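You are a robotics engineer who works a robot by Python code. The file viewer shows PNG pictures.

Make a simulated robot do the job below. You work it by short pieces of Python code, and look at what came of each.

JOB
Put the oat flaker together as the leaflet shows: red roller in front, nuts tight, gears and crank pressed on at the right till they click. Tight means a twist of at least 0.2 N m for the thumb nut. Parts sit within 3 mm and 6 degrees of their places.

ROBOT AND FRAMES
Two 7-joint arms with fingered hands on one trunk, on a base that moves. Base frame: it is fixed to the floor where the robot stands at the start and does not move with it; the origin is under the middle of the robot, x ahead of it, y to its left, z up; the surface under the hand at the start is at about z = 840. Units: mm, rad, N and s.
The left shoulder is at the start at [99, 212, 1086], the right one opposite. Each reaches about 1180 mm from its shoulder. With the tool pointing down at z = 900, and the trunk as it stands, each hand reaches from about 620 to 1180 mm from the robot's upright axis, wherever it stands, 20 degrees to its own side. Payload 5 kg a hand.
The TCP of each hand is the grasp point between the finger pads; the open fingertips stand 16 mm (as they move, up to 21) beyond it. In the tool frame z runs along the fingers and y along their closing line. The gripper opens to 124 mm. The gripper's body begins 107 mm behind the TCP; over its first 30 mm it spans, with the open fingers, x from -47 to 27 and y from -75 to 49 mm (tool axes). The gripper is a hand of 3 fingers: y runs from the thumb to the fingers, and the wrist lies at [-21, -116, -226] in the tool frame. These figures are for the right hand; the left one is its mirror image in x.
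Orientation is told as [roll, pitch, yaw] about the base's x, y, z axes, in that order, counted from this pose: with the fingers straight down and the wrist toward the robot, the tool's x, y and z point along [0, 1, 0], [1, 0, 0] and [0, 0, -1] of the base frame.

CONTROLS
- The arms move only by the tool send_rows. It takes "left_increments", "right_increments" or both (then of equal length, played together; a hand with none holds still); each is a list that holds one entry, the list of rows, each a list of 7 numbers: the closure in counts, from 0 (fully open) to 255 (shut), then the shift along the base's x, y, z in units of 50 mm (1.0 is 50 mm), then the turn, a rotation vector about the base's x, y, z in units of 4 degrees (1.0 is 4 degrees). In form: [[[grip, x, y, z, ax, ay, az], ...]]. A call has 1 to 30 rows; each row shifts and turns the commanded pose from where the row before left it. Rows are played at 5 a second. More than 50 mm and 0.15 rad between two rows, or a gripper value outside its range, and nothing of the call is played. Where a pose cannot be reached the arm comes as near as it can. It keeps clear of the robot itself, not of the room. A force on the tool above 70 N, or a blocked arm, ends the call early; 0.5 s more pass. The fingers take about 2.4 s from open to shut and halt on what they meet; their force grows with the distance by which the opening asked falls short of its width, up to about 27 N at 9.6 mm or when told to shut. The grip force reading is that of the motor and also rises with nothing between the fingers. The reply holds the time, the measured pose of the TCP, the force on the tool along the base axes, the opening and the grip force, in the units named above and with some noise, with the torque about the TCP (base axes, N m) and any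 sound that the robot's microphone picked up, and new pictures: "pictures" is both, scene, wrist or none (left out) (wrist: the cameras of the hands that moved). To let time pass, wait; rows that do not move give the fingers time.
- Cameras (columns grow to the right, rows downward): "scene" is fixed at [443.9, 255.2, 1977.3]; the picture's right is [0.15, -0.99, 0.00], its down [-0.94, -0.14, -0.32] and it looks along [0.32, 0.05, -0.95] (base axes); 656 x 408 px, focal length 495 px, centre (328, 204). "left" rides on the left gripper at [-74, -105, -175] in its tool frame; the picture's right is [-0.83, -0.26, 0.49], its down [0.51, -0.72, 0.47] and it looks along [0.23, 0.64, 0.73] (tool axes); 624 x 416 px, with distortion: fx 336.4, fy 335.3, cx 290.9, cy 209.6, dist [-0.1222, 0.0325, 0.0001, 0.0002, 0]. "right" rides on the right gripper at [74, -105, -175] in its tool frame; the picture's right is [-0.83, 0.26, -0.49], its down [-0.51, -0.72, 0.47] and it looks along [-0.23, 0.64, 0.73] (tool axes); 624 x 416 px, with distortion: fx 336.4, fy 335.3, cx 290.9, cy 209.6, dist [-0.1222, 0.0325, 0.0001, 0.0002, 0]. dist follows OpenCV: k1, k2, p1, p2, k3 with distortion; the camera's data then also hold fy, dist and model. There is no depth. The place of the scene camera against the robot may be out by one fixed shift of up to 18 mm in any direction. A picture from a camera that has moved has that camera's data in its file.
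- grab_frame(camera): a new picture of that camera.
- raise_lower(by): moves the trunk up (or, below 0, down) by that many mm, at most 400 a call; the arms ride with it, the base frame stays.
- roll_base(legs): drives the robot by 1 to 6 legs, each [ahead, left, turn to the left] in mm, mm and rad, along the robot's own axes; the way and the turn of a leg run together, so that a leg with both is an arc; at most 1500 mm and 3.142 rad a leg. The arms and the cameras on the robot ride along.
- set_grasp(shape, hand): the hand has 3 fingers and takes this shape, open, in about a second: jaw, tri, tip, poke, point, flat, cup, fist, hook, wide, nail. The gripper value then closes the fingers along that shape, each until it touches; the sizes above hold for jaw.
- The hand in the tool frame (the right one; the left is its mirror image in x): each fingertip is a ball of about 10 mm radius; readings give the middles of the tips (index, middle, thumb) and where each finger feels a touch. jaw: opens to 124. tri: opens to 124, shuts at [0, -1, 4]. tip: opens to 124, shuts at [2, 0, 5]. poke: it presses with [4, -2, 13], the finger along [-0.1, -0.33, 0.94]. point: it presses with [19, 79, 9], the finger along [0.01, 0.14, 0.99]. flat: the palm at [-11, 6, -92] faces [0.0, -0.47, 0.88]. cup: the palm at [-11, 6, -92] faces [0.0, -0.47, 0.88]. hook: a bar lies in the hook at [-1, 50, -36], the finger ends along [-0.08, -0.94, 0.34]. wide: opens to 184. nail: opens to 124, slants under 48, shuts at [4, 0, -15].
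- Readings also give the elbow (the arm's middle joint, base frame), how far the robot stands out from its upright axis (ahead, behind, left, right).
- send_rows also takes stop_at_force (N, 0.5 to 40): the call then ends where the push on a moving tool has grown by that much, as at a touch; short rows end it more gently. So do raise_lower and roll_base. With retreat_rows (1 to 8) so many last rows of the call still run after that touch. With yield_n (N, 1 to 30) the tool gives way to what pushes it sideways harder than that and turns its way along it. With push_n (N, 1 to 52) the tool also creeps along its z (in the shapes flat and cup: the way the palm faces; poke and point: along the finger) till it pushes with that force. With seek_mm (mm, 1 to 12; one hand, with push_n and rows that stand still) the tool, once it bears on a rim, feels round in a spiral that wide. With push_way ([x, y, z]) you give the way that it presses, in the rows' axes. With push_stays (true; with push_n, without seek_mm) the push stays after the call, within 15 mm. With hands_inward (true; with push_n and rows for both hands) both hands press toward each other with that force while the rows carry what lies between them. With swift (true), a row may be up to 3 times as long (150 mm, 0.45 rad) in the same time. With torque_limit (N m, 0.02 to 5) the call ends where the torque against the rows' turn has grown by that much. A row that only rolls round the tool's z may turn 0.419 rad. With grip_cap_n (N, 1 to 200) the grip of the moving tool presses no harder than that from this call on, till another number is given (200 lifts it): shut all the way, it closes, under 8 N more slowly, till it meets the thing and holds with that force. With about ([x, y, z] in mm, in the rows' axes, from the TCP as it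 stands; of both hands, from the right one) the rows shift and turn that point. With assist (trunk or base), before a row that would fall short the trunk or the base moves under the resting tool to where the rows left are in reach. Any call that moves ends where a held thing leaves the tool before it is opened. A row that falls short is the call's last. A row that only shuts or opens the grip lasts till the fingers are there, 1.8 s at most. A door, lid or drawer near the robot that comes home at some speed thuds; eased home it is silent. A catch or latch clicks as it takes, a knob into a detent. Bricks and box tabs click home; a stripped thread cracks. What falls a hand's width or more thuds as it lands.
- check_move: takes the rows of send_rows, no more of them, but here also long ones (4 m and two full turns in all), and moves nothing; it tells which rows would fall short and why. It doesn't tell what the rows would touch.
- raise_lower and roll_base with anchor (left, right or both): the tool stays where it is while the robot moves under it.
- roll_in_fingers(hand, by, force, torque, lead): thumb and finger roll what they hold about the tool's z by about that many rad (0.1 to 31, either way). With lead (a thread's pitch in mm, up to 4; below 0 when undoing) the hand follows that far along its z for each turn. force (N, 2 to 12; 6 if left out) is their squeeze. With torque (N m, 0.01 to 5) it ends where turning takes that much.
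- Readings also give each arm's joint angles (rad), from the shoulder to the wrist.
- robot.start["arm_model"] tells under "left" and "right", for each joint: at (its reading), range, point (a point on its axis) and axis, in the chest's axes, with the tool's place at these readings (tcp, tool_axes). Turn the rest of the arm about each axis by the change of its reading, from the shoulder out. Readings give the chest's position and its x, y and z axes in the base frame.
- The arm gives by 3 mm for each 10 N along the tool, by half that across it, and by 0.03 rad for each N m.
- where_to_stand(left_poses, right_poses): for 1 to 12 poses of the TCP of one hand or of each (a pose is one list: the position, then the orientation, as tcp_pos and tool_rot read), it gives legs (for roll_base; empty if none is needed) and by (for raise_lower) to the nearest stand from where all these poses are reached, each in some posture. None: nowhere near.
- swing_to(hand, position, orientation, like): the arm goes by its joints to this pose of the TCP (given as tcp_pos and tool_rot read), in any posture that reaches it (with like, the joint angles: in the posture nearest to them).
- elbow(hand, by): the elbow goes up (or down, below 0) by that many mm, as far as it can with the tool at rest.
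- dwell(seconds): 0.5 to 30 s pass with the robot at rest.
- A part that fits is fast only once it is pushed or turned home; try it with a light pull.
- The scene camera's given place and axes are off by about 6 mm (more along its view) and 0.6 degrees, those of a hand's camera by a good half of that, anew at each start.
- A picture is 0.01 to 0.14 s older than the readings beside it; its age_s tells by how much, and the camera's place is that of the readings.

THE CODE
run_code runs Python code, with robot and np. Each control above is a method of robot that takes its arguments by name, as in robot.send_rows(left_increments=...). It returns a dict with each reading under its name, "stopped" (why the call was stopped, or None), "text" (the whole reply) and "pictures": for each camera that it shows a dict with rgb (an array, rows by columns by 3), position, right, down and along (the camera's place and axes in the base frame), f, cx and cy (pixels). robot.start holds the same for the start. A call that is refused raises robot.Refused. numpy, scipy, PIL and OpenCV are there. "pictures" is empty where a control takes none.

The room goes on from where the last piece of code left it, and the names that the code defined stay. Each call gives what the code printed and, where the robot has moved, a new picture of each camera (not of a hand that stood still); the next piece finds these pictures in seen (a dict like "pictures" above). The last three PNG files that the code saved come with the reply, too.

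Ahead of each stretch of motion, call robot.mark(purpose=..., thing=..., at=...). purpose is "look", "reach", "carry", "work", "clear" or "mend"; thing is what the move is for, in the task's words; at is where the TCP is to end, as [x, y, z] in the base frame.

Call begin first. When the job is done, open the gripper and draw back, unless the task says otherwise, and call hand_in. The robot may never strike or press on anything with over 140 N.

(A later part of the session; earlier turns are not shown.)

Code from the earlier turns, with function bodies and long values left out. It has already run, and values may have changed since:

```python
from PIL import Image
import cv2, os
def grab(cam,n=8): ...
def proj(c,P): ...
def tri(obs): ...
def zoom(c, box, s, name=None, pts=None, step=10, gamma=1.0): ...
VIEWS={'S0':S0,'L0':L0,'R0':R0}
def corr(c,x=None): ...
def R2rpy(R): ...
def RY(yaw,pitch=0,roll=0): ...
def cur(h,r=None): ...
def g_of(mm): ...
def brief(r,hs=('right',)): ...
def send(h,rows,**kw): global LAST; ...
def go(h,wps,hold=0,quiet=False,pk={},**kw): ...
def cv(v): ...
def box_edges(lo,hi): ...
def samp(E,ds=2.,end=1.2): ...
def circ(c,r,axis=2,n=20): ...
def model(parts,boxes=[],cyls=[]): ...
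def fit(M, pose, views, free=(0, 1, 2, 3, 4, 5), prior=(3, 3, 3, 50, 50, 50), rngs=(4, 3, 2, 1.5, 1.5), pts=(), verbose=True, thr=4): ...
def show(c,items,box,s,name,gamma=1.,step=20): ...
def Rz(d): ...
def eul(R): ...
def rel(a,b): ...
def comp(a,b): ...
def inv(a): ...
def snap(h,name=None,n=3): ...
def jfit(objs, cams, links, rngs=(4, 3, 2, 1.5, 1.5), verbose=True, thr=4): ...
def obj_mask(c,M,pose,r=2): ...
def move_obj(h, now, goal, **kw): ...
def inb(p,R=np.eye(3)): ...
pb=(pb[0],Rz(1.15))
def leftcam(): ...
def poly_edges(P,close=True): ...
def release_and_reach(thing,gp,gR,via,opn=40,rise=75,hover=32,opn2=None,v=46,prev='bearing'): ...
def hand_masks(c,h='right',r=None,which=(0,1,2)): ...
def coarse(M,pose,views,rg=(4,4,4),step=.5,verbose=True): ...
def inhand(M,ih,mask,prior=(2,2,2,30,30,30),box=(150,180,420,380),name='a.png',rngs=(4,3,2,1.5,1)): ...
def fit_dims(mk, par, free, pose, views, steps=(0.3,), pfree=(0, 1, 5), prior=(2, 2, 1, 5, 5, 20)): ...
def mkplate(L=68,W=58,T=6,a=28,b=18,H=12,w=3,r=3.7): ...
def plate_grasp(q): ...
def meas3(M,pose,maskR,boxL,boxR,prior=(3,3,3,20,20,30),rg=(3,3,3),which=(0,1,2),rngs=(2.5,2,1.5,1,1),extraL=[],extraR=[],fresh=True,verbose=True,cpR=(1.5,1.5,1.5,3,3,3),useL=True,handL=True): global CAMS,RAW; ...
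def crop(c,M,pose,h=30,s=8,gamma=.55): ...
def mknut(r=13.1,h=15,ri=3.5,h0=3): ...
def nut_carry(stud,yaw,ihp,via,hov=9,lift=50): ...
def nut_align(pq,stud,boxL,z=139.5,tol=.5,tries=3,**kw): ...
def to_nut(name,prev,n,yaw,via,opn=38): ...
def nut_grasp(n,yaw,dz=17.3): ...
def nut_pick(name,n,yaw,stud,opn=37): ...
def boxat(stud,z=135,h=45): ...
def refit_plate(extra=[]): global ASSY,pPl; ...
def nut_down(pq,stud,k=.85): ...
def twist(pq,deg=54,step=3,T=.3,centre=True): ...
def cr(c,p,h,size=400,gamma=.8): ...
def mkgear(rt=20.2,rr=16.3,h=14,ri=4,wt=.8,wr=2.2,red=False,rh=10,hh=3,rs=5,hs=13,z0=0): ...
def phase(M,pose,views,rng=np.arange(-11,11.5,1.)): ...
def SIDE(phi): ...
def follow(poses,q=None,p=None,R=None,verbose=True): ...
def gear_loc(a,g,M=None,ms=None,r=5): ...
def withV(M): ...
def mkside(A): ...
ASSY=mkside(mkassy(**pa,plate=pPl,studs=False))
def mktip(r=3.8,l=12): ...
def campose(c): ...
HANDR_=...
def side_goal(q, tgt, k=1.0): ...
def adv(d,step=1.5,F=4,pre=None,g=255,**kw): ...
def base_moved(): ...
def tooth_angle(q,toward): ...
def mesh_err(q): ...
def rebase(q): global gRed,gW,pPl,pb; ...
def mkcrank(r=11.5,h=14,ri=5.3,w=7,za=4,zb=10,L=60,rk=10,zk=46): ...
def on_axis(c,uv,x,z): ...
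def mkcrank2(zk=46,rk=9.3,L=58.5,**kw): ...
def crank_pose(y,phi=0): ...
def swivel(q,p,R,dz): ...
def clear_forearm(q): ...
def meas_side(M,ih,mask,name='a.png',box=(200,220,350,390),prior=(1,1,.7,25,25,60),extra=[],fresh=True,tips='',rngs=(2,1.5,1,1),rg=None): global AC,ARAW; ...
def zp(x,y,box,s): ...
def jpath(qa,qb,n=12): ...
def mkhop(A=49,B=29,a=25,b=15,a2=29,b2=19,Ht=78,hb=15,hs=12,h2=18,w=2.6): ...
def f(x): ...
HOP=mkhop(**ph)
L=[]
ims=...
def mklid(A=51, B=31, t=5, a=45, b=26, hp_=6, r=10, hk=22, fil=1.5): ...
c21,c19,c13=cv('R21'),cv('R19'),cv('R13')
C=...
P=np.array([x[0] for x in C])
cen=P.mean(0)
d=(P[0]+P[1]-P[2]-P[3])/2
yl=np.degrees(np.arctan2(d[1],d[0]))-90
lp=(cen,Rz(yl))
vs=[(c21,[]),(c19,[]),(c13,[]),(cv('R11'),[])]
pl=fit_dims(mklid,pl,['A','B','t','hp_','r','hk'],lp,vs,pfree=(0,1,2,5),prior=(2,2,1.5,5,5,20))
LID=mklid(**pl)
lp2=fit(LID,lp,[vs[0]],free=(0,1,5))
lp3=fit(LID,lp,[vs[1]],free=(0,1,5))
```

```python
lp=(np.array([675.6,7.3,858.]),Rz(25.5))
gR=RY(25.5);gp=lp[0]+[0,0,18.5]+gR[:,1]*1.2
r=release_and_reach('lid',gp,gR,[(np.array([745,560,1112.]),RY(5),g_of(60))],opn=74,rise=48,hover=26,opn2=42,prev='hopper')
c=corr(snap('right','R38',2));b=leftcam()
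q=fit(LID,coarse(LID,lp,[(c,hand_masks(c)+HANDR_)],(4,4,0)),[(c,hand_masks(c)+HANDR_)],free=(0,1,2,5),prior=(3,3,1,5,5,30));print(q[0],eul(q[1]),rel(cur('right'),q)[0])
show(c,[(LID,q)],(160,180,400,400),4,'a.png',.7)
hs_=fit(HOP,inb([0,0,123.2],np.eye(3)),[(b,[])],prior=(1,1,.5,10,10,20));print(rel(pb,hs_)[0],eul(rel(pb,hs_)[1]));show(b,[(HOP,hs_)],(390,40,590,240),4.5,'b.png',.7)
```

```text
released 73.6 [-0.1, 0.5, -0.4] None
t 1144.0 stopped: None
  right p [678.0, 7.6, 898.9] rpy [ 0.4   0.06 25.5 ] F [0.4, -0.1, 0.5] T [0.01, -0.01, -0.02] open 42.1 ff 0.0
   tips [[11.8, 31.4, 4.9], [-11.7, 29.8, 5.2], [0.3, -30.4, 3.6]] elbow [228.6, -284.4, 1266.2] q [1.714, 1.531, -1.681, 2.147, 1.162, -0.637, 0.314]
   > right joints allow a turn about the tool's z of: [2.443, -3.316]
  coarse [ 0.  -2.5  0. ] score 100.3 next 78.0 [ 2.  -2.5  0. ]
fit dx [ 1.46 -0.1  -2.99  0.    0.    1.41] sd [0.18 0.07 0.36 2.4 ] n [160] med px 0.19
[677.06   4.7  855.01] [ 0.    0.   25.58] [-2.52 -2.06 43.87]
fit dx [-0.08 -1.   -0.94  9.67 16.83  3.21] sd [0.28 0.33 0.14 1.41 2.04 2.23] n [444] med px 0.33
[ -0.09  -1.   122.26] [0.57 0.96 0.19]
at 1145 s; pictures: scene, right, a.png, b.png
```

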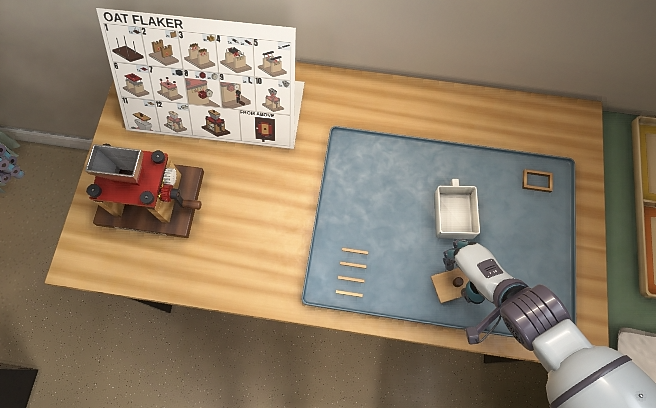

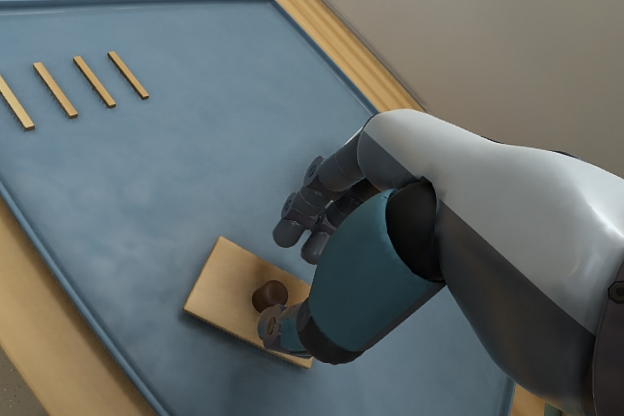

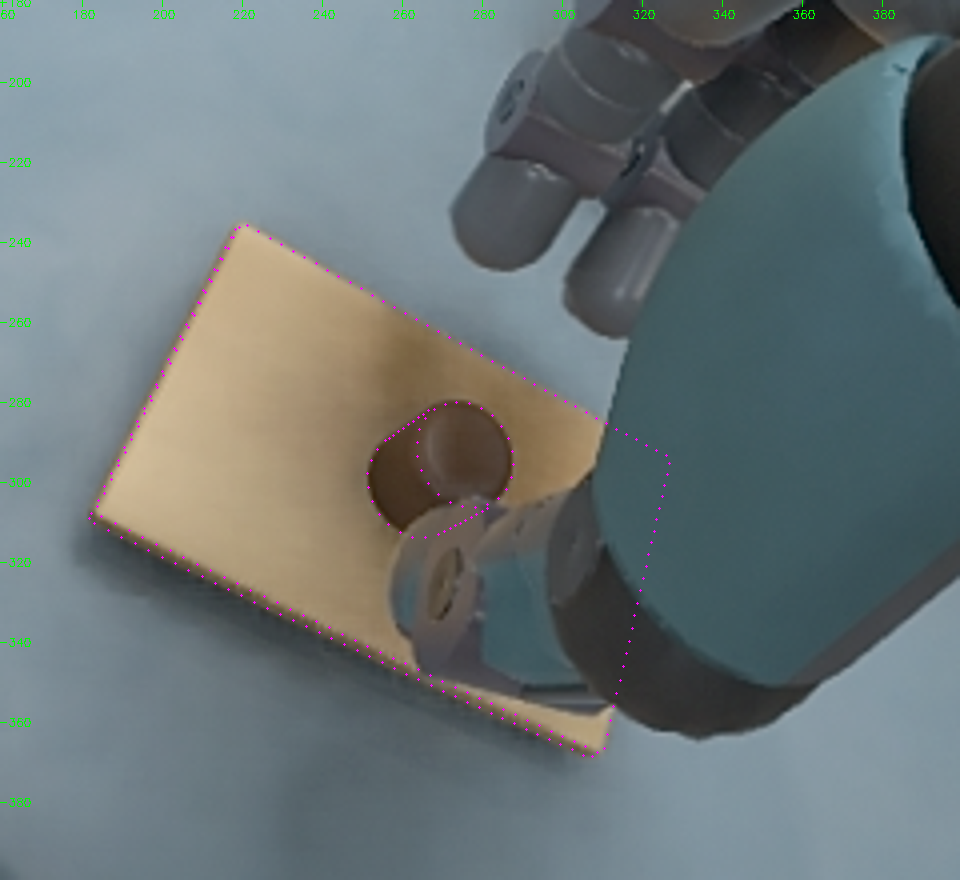

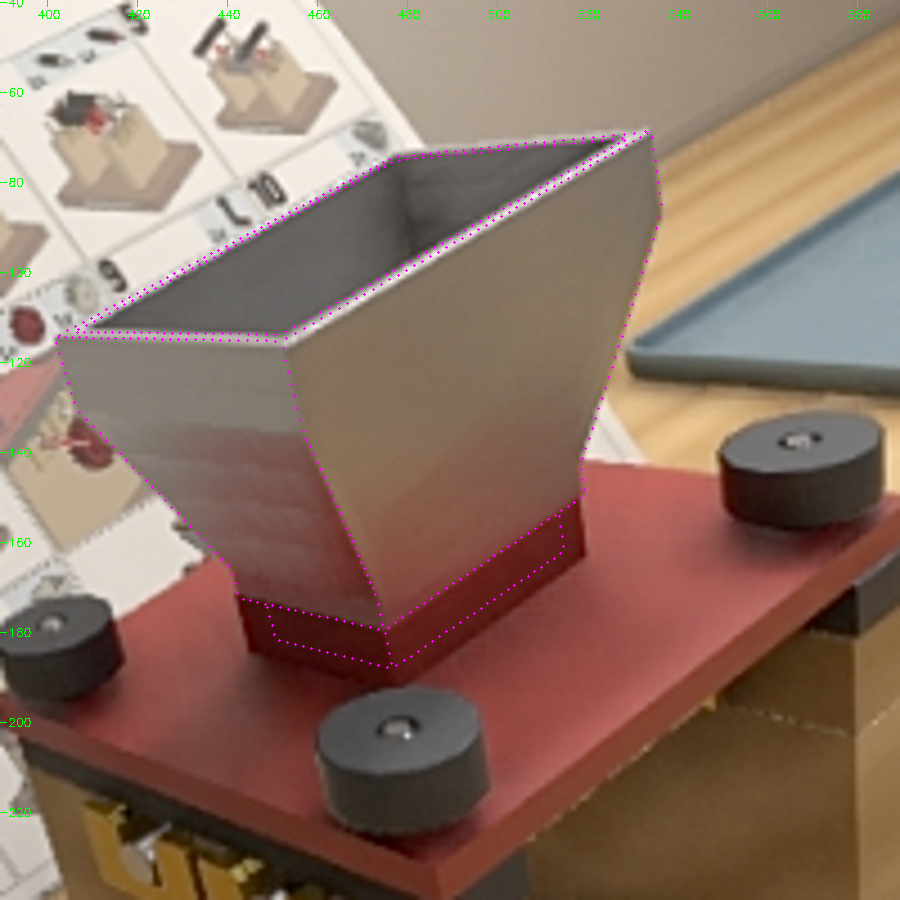

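```python
p0,R0=cur('right');d=R0@np.array([-2.4,-1.2,24.6])
r=send('right',[[g_of(36)]+(d*f/50).tolist()+[0,0,0] for f in (.3,.3,.2,.12,.08)]+[[g_of(36),0,0,0,0,0,0]],stop_at_force=3);brief(r)
c=corr(snap('right',None,2))
q2=fit(LID,q,[(c,hand_masks(c)+HANDR_)],free=(0,1,2,5),prior=(3,3,2,5,5,30));print(q2[0],eul(q2[1]),rel(cur('right'),q2)[0])
show(c,[(LID,q2)],(160,180,400,400),4,'a.png',.7)
```

```text
t 1148.4 stopped: None
  right p [677.1, 5.2, 874.9] rpy [ 0.4   0.06 25.5 ] F [-0.8, 0.9, -0.4] T [-0.01, 0.0, -0.02] open 37.4 ff 0.0
   tips [[12.0, 28.0, 5.0], [-11.5, 27.6, 4.8], [0.4, -29.7, 2.7]] elbow [230.1, -282.3, 1260.8] q [1.677, 1.518, -1.695, 2.122, 1.126, -0.595, 0.328]
   > right joints allow a turn about the tool's z of: [2.443, -3.316]
fit dx [-0.39  1.25 -0.69  0.    0.   -0.42] sd [0.18 0.07 0.32 2.81] n [156] med px 0.205
[676.67   5.95 854.33] [ 0.    0.   25.56] [ 0.72 -0.04 20.58]
at 1149 s; pictures: scene, right, a.png
```

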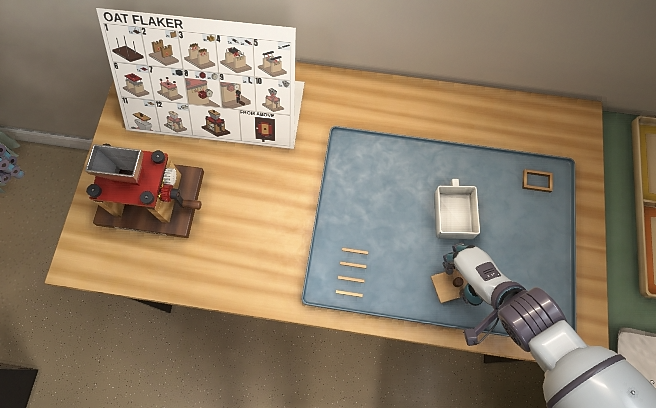

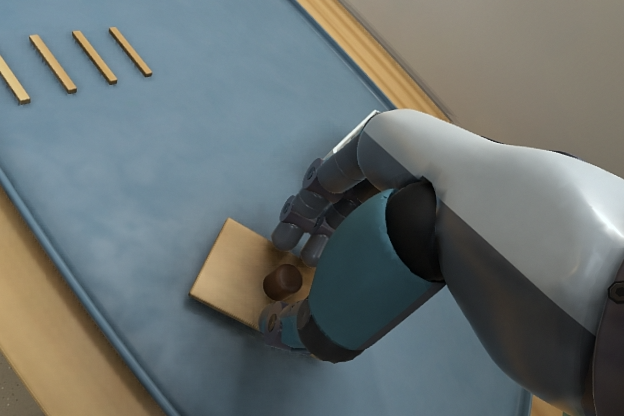

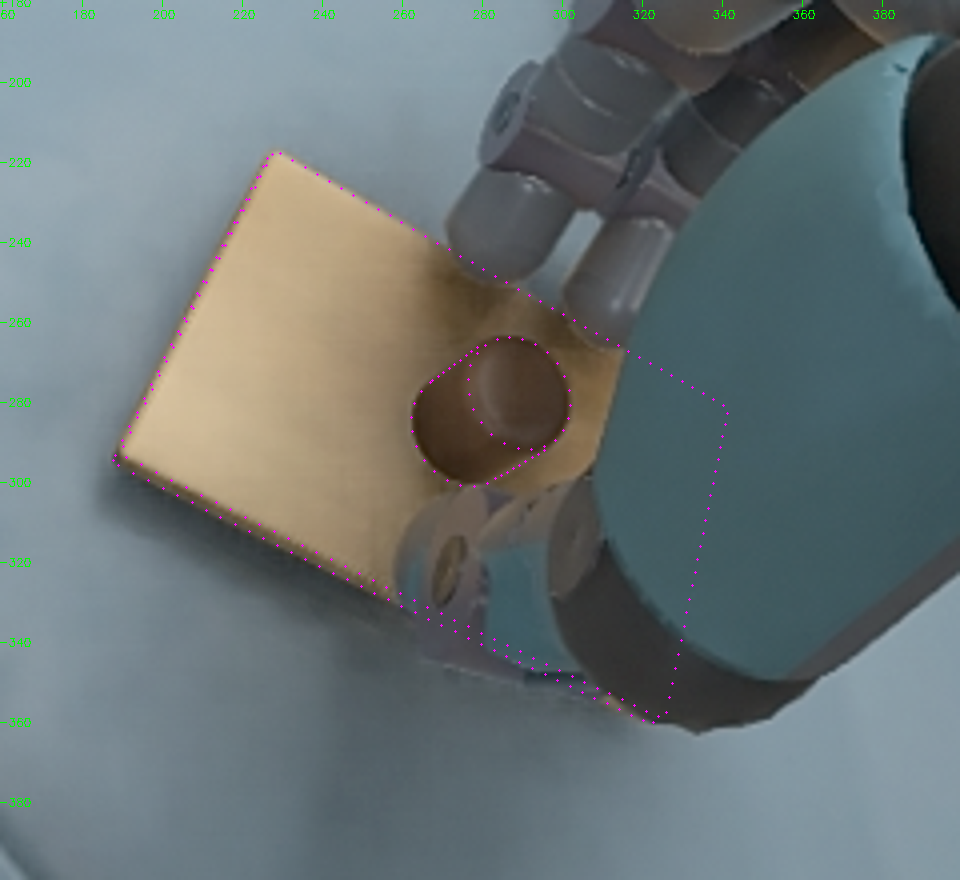

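```python
r=send('right',[[g_of(30)]+(R0@np.array([.5,.6,2.2])/50).tolist()+[0,0,0],[255,0,0,0,0,0,0],[255,0,0,0,0,0,0]],grip_cap_n=10);brief(r)
c=corr(snap('right',None,2))
q2=fit(LID,q2,[(c,hand_masks(c)+HANDR_)],free=(0,1,2,5),prior=(3,3,2,5,5,30));print(q2[0],eul(q2[1]),rel(cur('right'),q2)[0])
show(c,[(LID,q2)],(160,180,400,400),4,'a.png',.7);IH=rel(cur('right'),q2)
```

```text
t 1153.2 stopped: None
  right p [677.5, 5.9, 874.7] rpy [ 0.4   0.06 25.5 ] F [-0.3, 0.1, 0.4] T [-0.01, 0.03, 0.02] open 11.3 ff 6.6
   tips [[12.4, 13.8, 5.3], [-12.1, 10.7, 5.6], [-0.4, -18.2, 2.1]] elbow [230.1, -282.3, 1260.8] q [1.674, 1.515, -1.696, 2.122, 1.117, -0.592, 0.335]
   > left_mean force: [0.02, 0.1, 0.24]
   > right_mean force: [0.14, -0.09, 0.16]
   > right_touch: [[6.9, 7.8, 5.1], [-6.0, 6.4, 5.7], [0.5, -8.7, 2.9]]
   > right joints allow a turn about the tool's z of: [2.443, -3.316]
fit dx [  2.29   0.97   1.7    0.     0.   -46.52] sd [0.19 0.08 0.43 1.89] n [137] med px 0.16
[678.96   6.93 856.02] [ 0.    0.   22.89] [ 0.17  1.78 18.67]
at 1154 s; pictures: scene, right, a.png
```

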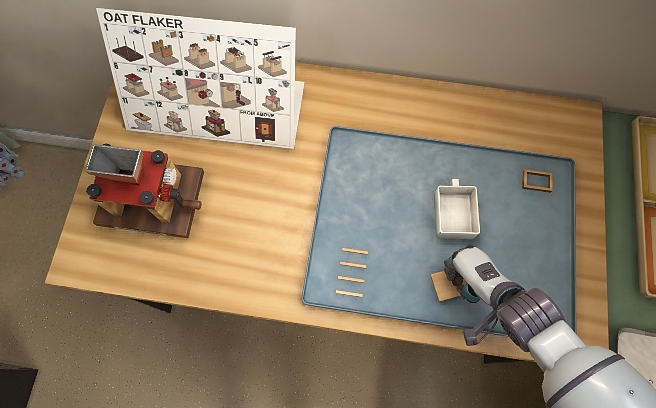

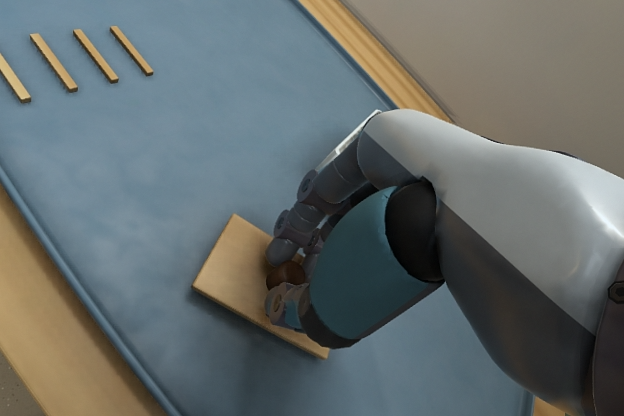

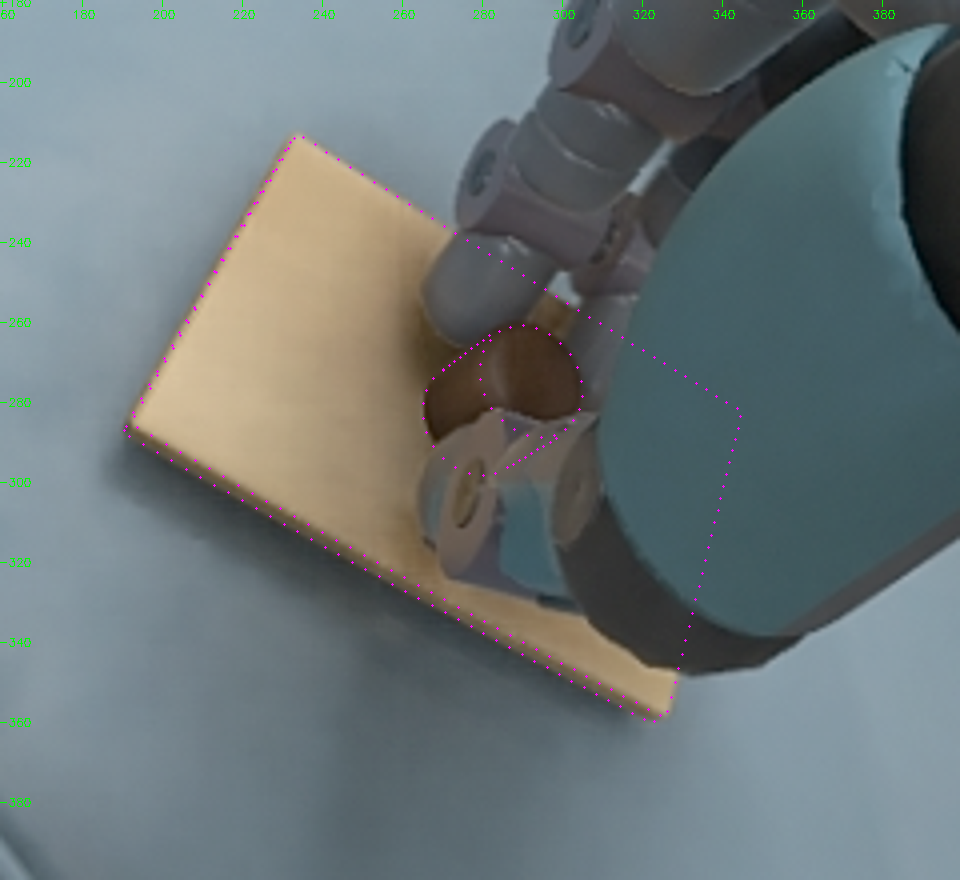

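```python
goal=inb([0.3,-0.3,222],np.eye(3));tp,tR=comp(goal,inv(IH));p0,R0=cur('right');print(tp,np.degrees(R2rpy(tR)))
robot.mark(purpose='carry',thing='lid',at=(tp-[0,0,17]).tolist())
r=go('right',[(p0+[0,0,30],None,255)],pk=dict(n=3))
IH=inhand(LID,IH,hand_masks(corr(snap('right',None,1)))+HANDR_,box=(160,180,400,400))
```

```text
[ 767.85  731.24 1105.74] [0.4  0.06 3.25]
t 1155.3 stopped: None
  right p [677.7, 8.5, 904.4] rpy [ 0.4   0.06 25.5 ] F [-0.5, -0.2, -0.6] T [-0.01, 0.03, 0.03] open 8.4 ff 7.0
   tips [[12.4, 13.8, 5.3], [-13.5, 10.8, 5.3], [0.2, -17.9, 4.2]] elbow [221.7, -287.0, 1266.5] q [1.696, 1.538, -1.655, 2.152, 1.173, -0.646, 0.307]
   > right_touch: [[6.1, 7.8, 4.3], [-6.8, 6.9, 5.2], [1.0, -9.6, 4.1]]
   > right joints allow a turn about the tool's z of: [2.443, -3.316]
t 1155.3 in hand [ 0.44  1.12 18.27] world rot [ 0.74  0.88 23.71]
at 1156 s; pictures: scene, right, a.png
```

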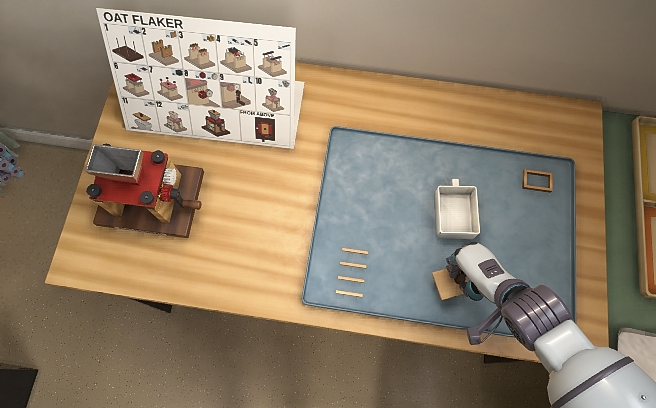

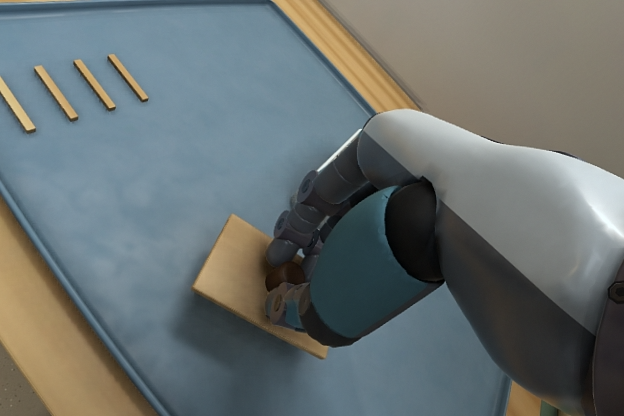

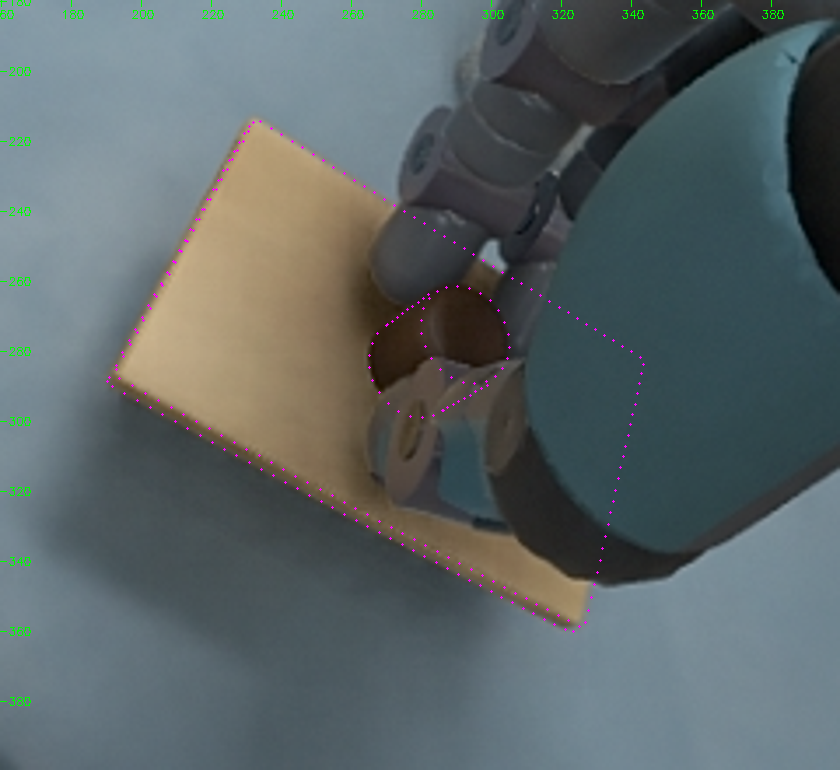

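```python
tp,tR=comp(goal,inv(IH))
r=go('right',[(np.array([685,50,975.]),None,255),(np.array([750,480,1128.]),tR),(tp+[0,-18,24],tR),(tp,tR)],pk=dict(v=42,blend=16,ramp=3),hold=1)
def merge(items):
    P=[];T=[];B=[];Cy=[]
    for M,(p,R) in items:
        P.append(p+M['P']@R.T);T.append(M['T']@R.T);B+=[(np.array(l)+p,np.array(h)+p) for l,h in M['boxes']];Cy+=[(c_+p,r_,ax,l0,l1) for c_,r_,ax,l0,l1 in M['cyls']]
    return dict(P=np.concatenate(P),T=np.concatenate(T),boxes=B,cyls=Cy)
ASSY0=ASSY;hB=(np.array([0.,-0.4,123.0]),np.eye(3))
a,b=corr(snap('right','R39',2)),leftcam();RAW=(a,b);lq=comp(cur('right'),IH)
show(b,[(LID,lq),(ASSY,pb),(HOP,inb(*hB))],(380,0,580,200),5,'a.png',.7);show(a,[(LID,lq),(ASSY,pb),(HOP,inb(*hB))],(120,170,400,416),3.5,'b.png',.7)
```

```text
t 1163.4 stopped: None
  right p [770.5, 727.8, 1105.4] rpy [-0.74 -1.15  2.69] F [-0.4, 0.1, 0.1] T [0.01, 0.02, 0.01] open 11.1 ff 7.1
   tips [[13.2, 14.1, 4.5], [-11.4, 10.6, 5.0], [-0.1, -16.9, 3.0]] elbow [650.7, 258.6, 1325.5] q [2.059, -0.075, -1.562, 1.587, 0.993, -1.604, 1.59]
   > right_touch: [[8.0, 8.5, 5.3], [-6.0, 6.7, 5.7], [0.8, -8.8, 2.4]]
   > right joints allow a turn about the tool's z of: [1.222, -3.142]
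at 1164 s; pictures: scene, right, a.png, b.png
```

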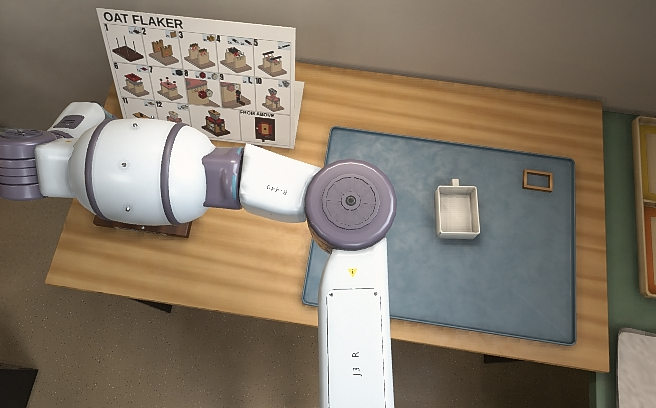

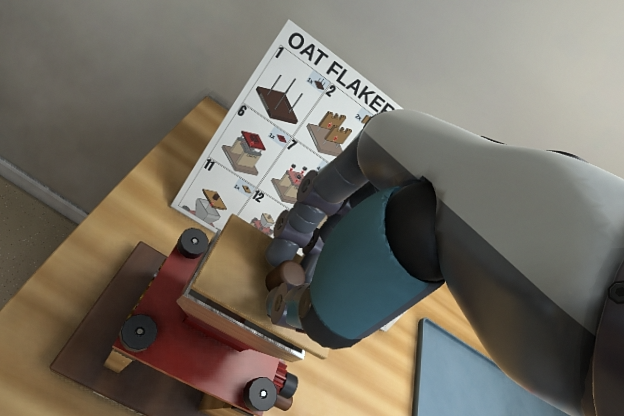

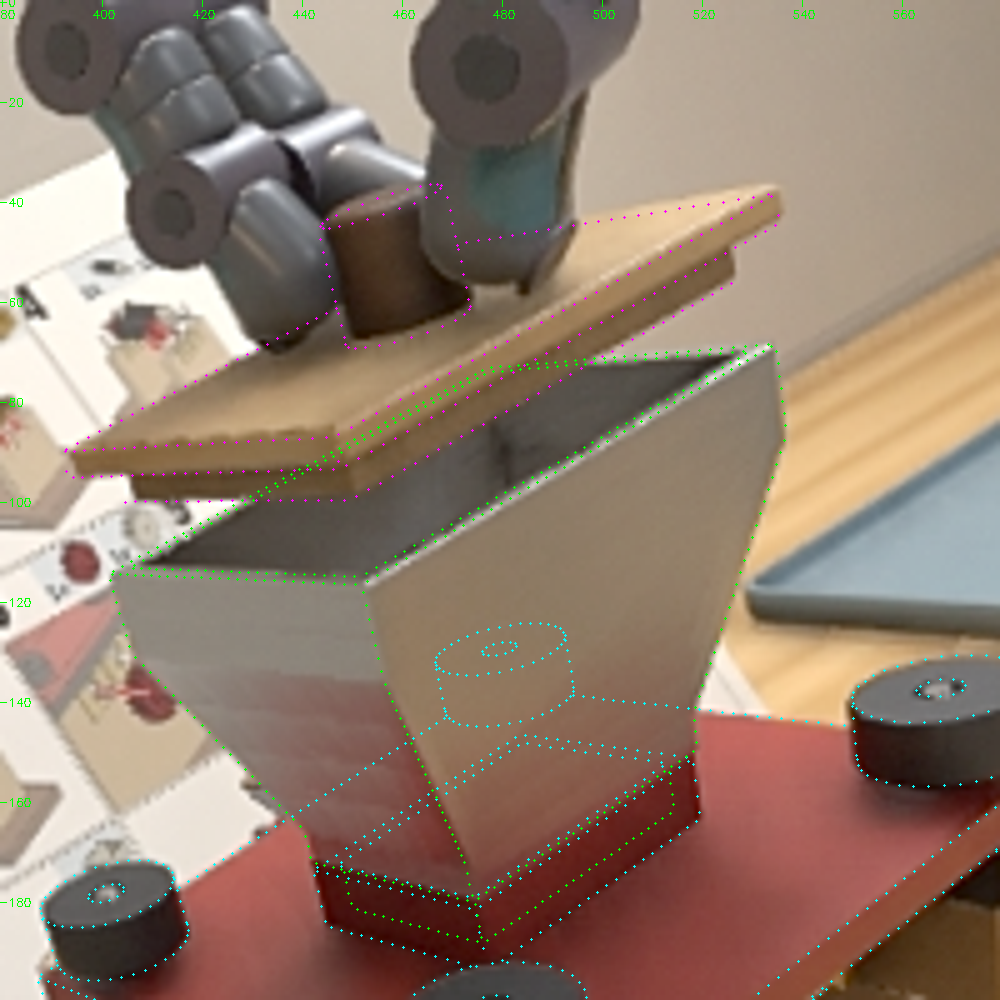

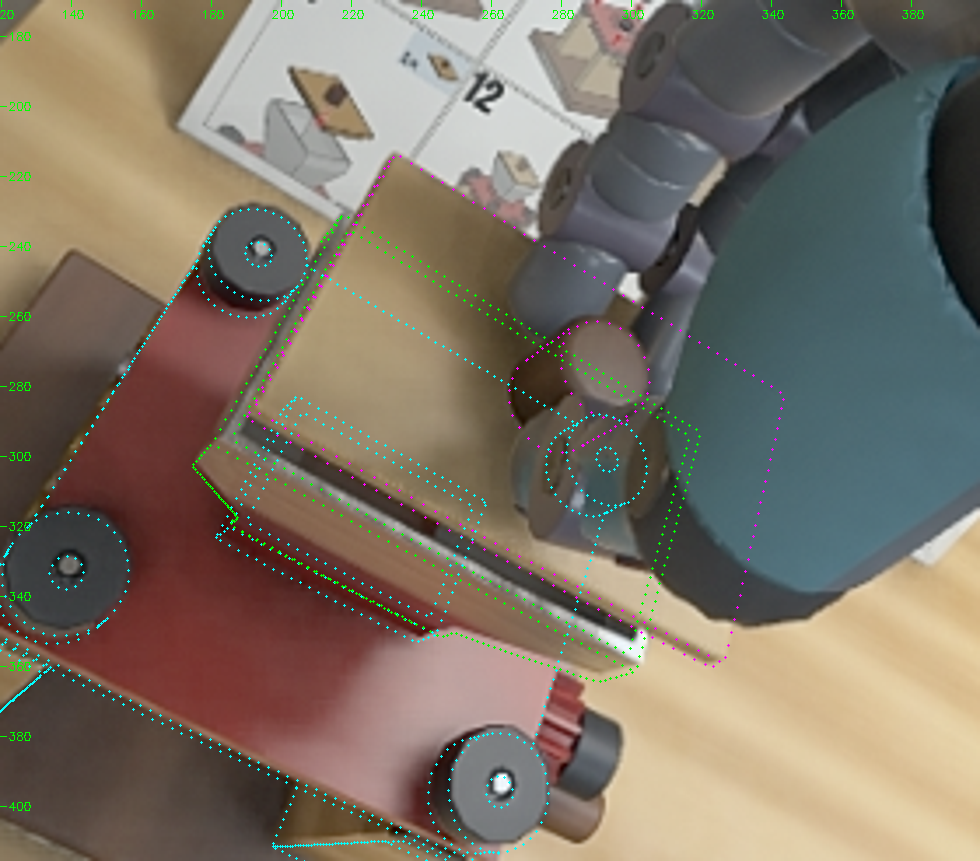

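```python
def meas_lid(lq,fresh=True):
    global RAW,CAMS,hW
    if fresh: RAW=(corr(snap('right',None,1)),leftcam())
    a,b=RAW;hW=inb(*hB)
    mR=hand_masks(a)+HANDR_;mL=hand_masks(b)
    L0=[(0,0,mR),(0,1,mL)]
    L=[(1,0,mR+[obj_mask(a,LID,lq,3),obj_mask(a,HOP,hW,3)]),(1,1,mL+[obj_mask(b,HOP,hW,3)]),(2,0,mR+[obj_mask(a,LID,lq,2)]),(2,1,mL+[obj_mask(b,LID,lq,2)])]
    O,C=jfit([(LID,lq,[0]*6),(ASSY,pb,[0]*6),(HOP,hW,[.5,.5,.3,5,5,10])],[(a,[2,2,2,3,3,3]),(b,[.3,.3,.3,.7,.7,.7])],L,rngs=(4,3,2,1.5),verbose=False)
    q=coarse(LID,lq,[(C[0],mR),(C[1],mL)],(2.5,2.5,2.5))
    O,C=jfit([(LID,q,[3,3,3,20,20,30]),(ASSY,pb,[0]*6),(HOP,O[2],[.5,.5,.3,5,5,10])],[(C[0],[1,1,1,2,2,2]),(C[1],[.2,.2,.2,.5,.5,.5])],L0+L,rngs=(2.5,2,1.5,1,1))
    hW=O[2];CAMS=C;z=rel(hW,O[0]);print('hopper in base',rel(pb,hW)[0],eul(rel(pb,hW)[1]));print('lid in hopper',z[0],eul(z[1]),'in hand',rel(cur('right'),O[0])[0])
    show(C[1],[(LID,O[0]),(HOP,hW)],(385,15,545,145),6,'a.png',.7);show(C[0],[(LID,O[0]),(HOP,hW)],(160,190,360,380),4.5,'b.png',.7)
    return O[0]
pl.update(a=44.5,b=25.5,hp_=6.3);LID=mklid(**pl)
lq2=meas_lid(lq,False)
```

```text
coarse [-1.5  0.   1. ] score 212.3 next 202.0 [-2.5  1.5  1.5]
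  obj [-0.24 -0.2   0.11 -9.25 12.3  -3.98] sd [0.24 0.23 0.17 3.23 4.67 4.93]
  obj [-0.14  0.15 -0.    2.31  2.3   1.09] sd [0.19 0.23 0.15 2.43 2.52 2.65]
  cam [-0.19 -0.29 -0.12 -0.49  0.47 -0.57] sd [0.46 0.38 0.41 1.27 1.45 1.  ]
  cam [-0.12  0.02 -0.14  0.01  0.11 -0.05] sd [0.14 0.13 0.16 0.41 0.38 0.42]
  n [136, 217, 539, 803, 217, 327] med px 0.22
hopper in base [ -0.51  -0.26 122.97] [0.4  0.39 0.47]
lid in hopper [  0.7   -3.12 100.26] [-1.28 -0.04 -0.46] in hand [ 0.31 -0.61 17.12]
at 1164 s; pictures: a.png, b.png
```

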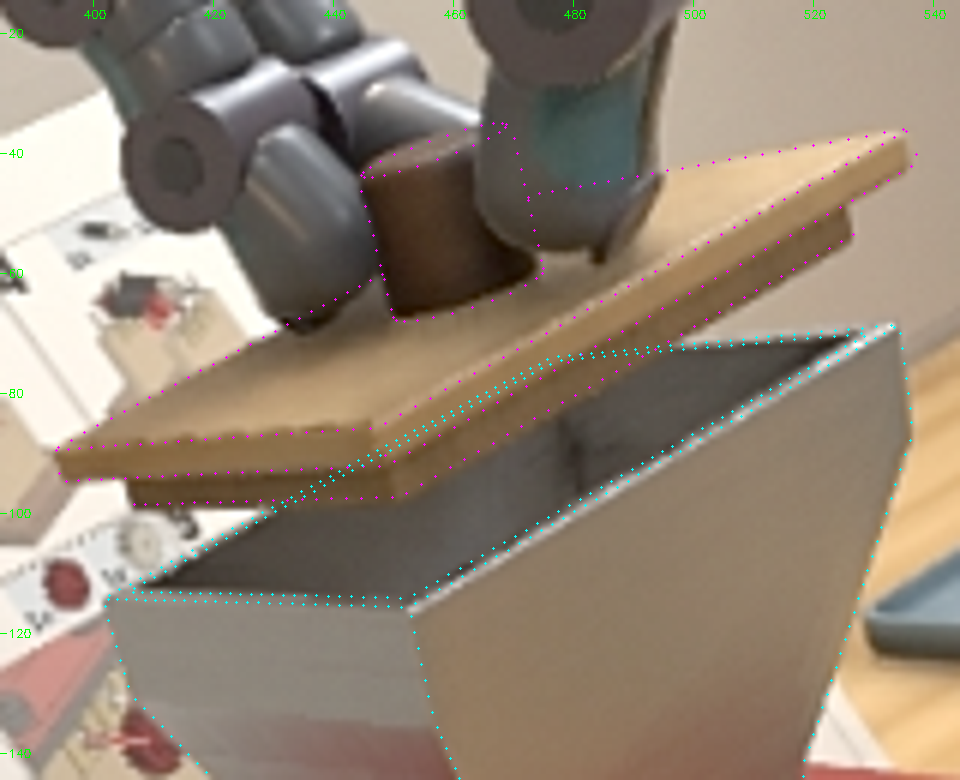

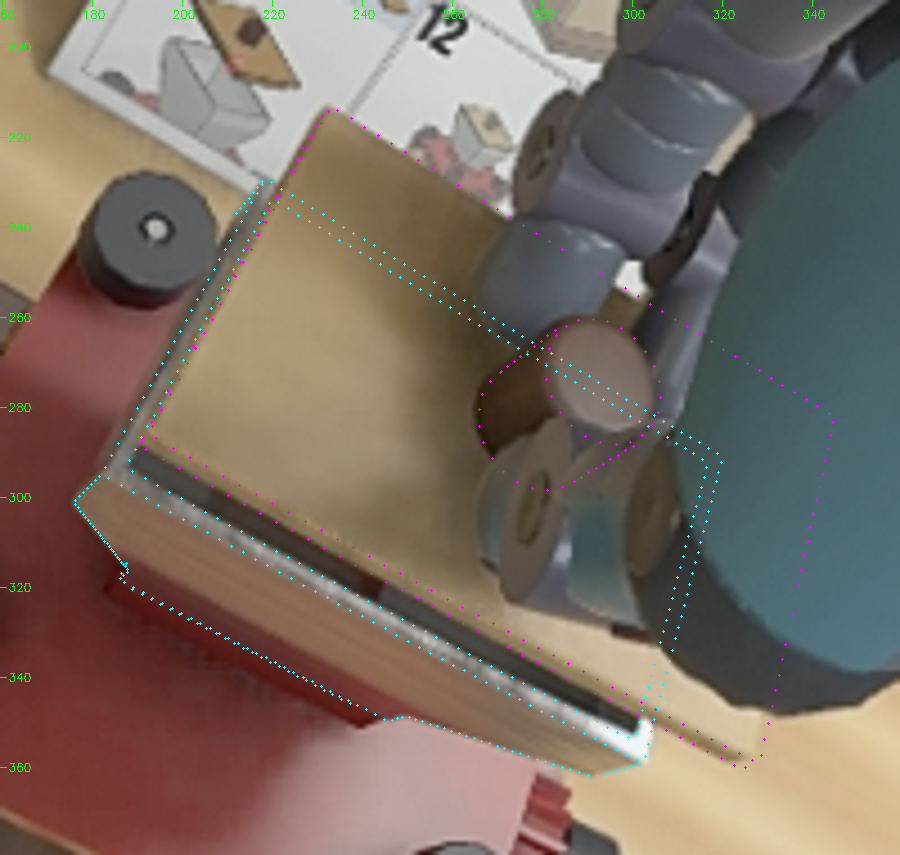

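```python
g=comp(hW,(np.array([0,0,91.3]),np.eye(3)));t=move_obj('right',lq2,g);IH=rel(cur('right'),lq2)
r=go('right',[t],pk=dict(n=3),hold=1,stop_at_force=3)
lq3=meas_lid(comp(cur('right'),IH))
```

```text
t 1167.9 stopped: None
  right p [769.9, 732.8, 1096.8] rpy [ 0.92 -1.03  3.04] F [1.0, 0.0, -0.4] T [-0.01, 0.01, -0.01] open 10.6 ff 7.1
   tips [[12.6, 13.8, 4.9], [-11.4, 10.6, 5.0], [-0.1, -16.9, 3.0]] elbow [650.0, 260.1, 1315.7] q [2.039, -0.07, -1.562, 1.592, 0.974, -1.58, 1.602]
   > right_touch: [[7.7, 8.0, 5.3], [-6.8, 6.1, 5.8], [2.2, -9.0, 4.0]]
   > right joints allow a turn about the tool's z of: [1.396, -3.142]
  coarse [ 0.   0.  -0.5] score 211.7 next 199.6 [-2.   0.5  0. ]
  obj [-0.09  0.28  0.26  1.26  5.29  3.05] sd [0.24 0.24 0.18 3.29 4.52 4.78]
  obj [-0.1   0.12  0.01  1.52  1.44  0.64] sd [0.2  0.24 0.17 2.7  3.11 2.9 ]
  cam [-0.24 -0.08  0.06 -0.31  0.55 -0.1 ] sd [0.46 0.41 0.41 1.36 1.48 1.04]
  cam [-0.13  0.03 -0.14 -0.02  0.11 -0.09] sd [0.15 0.13 0.16 0.41 0.38 0.42]
  n [133, 223, 492, 794, 107, 294] med px 0.19
hopper in base [ -0.38  -0.38 122.95] [0.19 0.17 0.37]
lid in hopper [ 0.33  2.39 91.42] [0.66 0.65 0.2 ] in hand [ 0.59 -0.68 17.36]
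at 1169 s; pictures: scene, right, a.png, b.png
```

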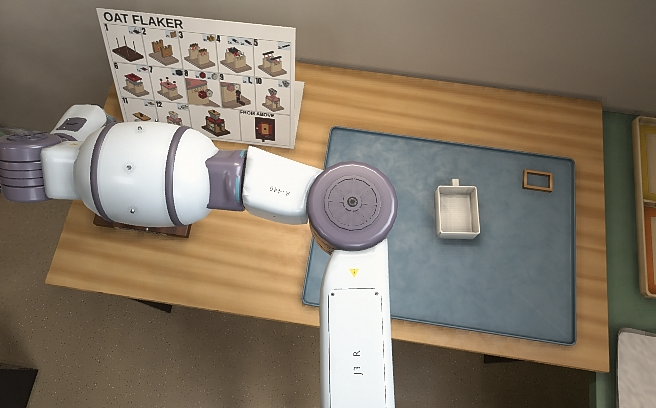

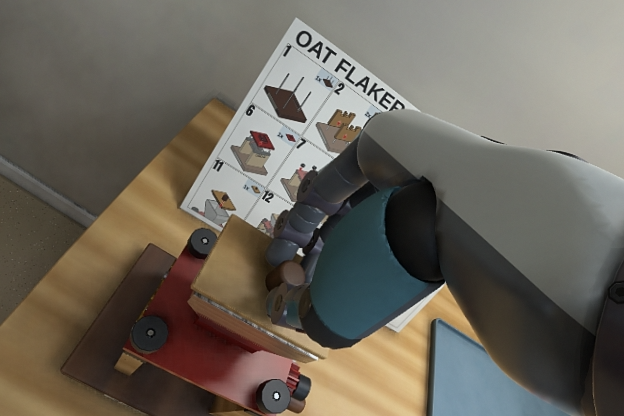

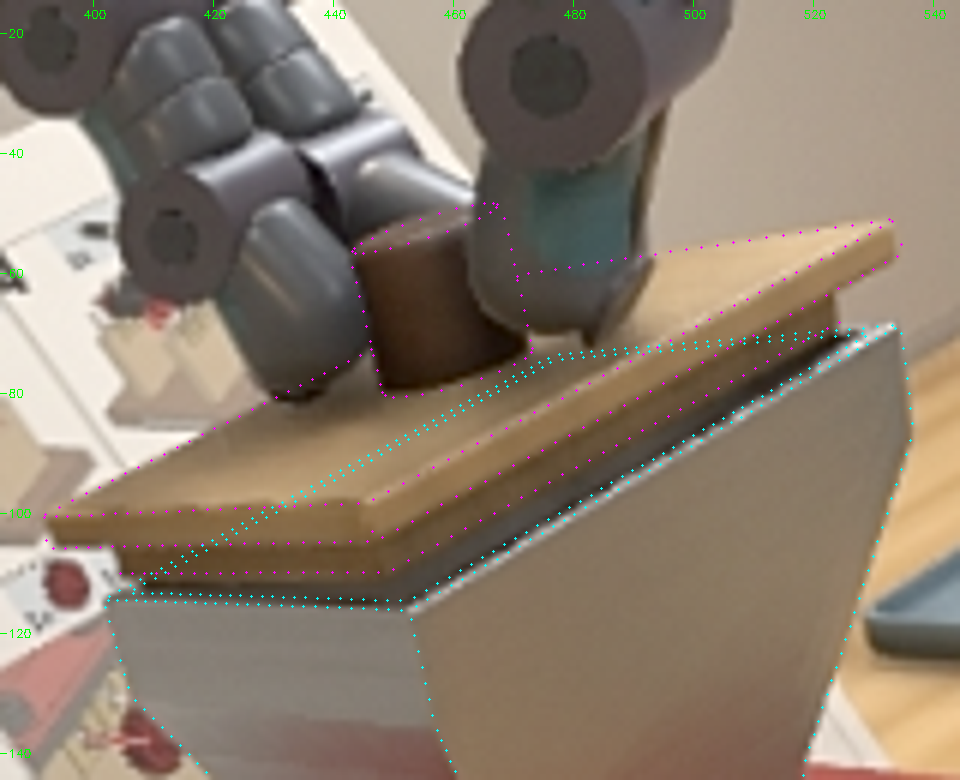

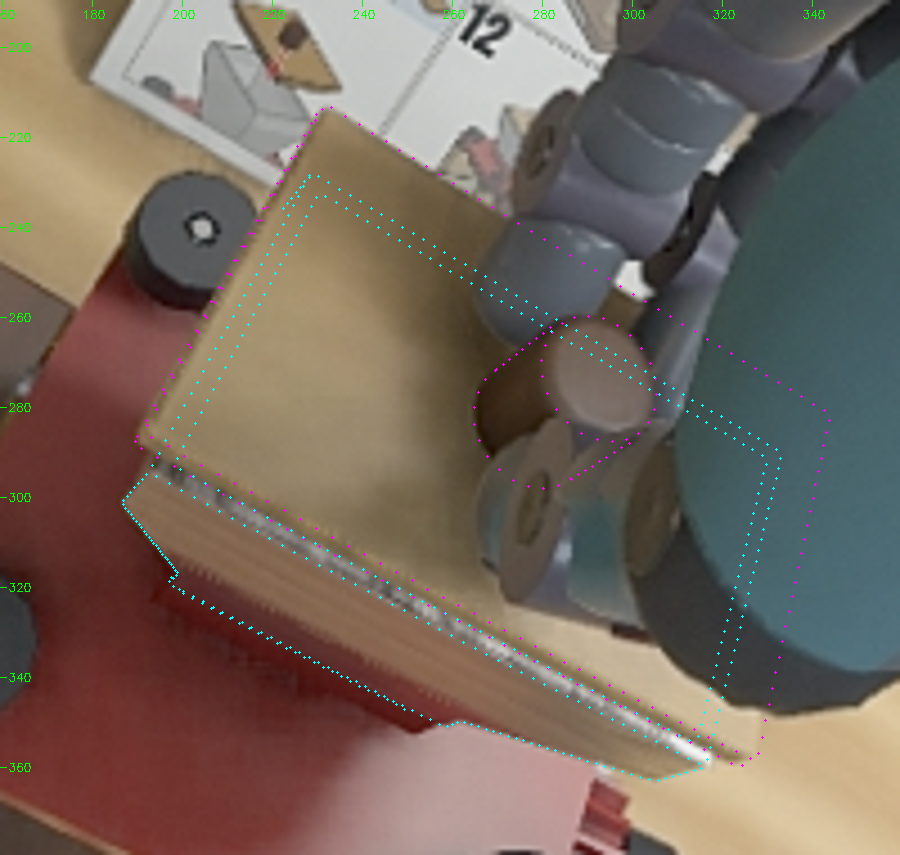

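```python
IH=rel(cur('right'),lq3)
r=send('right',[[255,-.15/50,-1.0/50,-.5/50,0,0,0]]*2+[[255,0,0,0,0,0,0]],stop_at_force=3);brief(r)
lq4=meas_lid(comp(cur('right'),IH))
```

```text
t 1171.4 stopped: None
  right p [765.9, 729.9, 1094.9] rpy [ 0.92 -1.03  3.04] F [-0.6, -0.4, -0.1] T [-0.01, 0.01, -0.02] open 10.4 ff 7.3
   tips [[12.6, 13.8, 4.9], [-11.4, 10.6, 5.0], [-0.1, -16.9, 3.0]] elbow [651.5, 251.7, 1317.3] q [2.037, -0.066, -1.564, 1.6, 0.972, -1.581, 1.607]
   > right_touch: [[7.5, 8.5, 5.0], [-6.2, 6.6, 6.0], [1.1, -9.2, 4.1]]
   > right joints allow a turn about the tool's z of: [1.396, -3.142]
  coarse [ 2.5  0.  -0.5] score 199.5 next 180.7 [2. 2. 0.]
  obj [  0.03   0.26   0.3  -13.55  -5.96 -10.74] sd [0.26 0.23 0.18 3.28 4.7  5.36]
  obj [-0.12  0.09  0.06  0.69  1.5   0.84] sd [0.22 0.25 0.2  3.05 3.47 3.01]
  cam [-0.31 -0.26  0.28 -1.02  0.39 -0.41] sd [0.46 0.4  0.4  1.32 1.49 1.05]
  cam [-0.14  0.01 -0.17  0.02  0.1  -0.03] sd [0.15 0.13 0.16 0.41 0.38 0.42]
  n [131, 219, 550, 801, 101, 198] med px 0.19
hopper in base [ -0.47  -0.44 123.09] [0.1  0.21 0.27]
lid in hopper [-1.13 -0.32 89.17] [-0.03  0.29 -0.32] in hand [ 0.71  1.86 17.61]
at 1172 s; pictures: scene, a.png, b.png
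```

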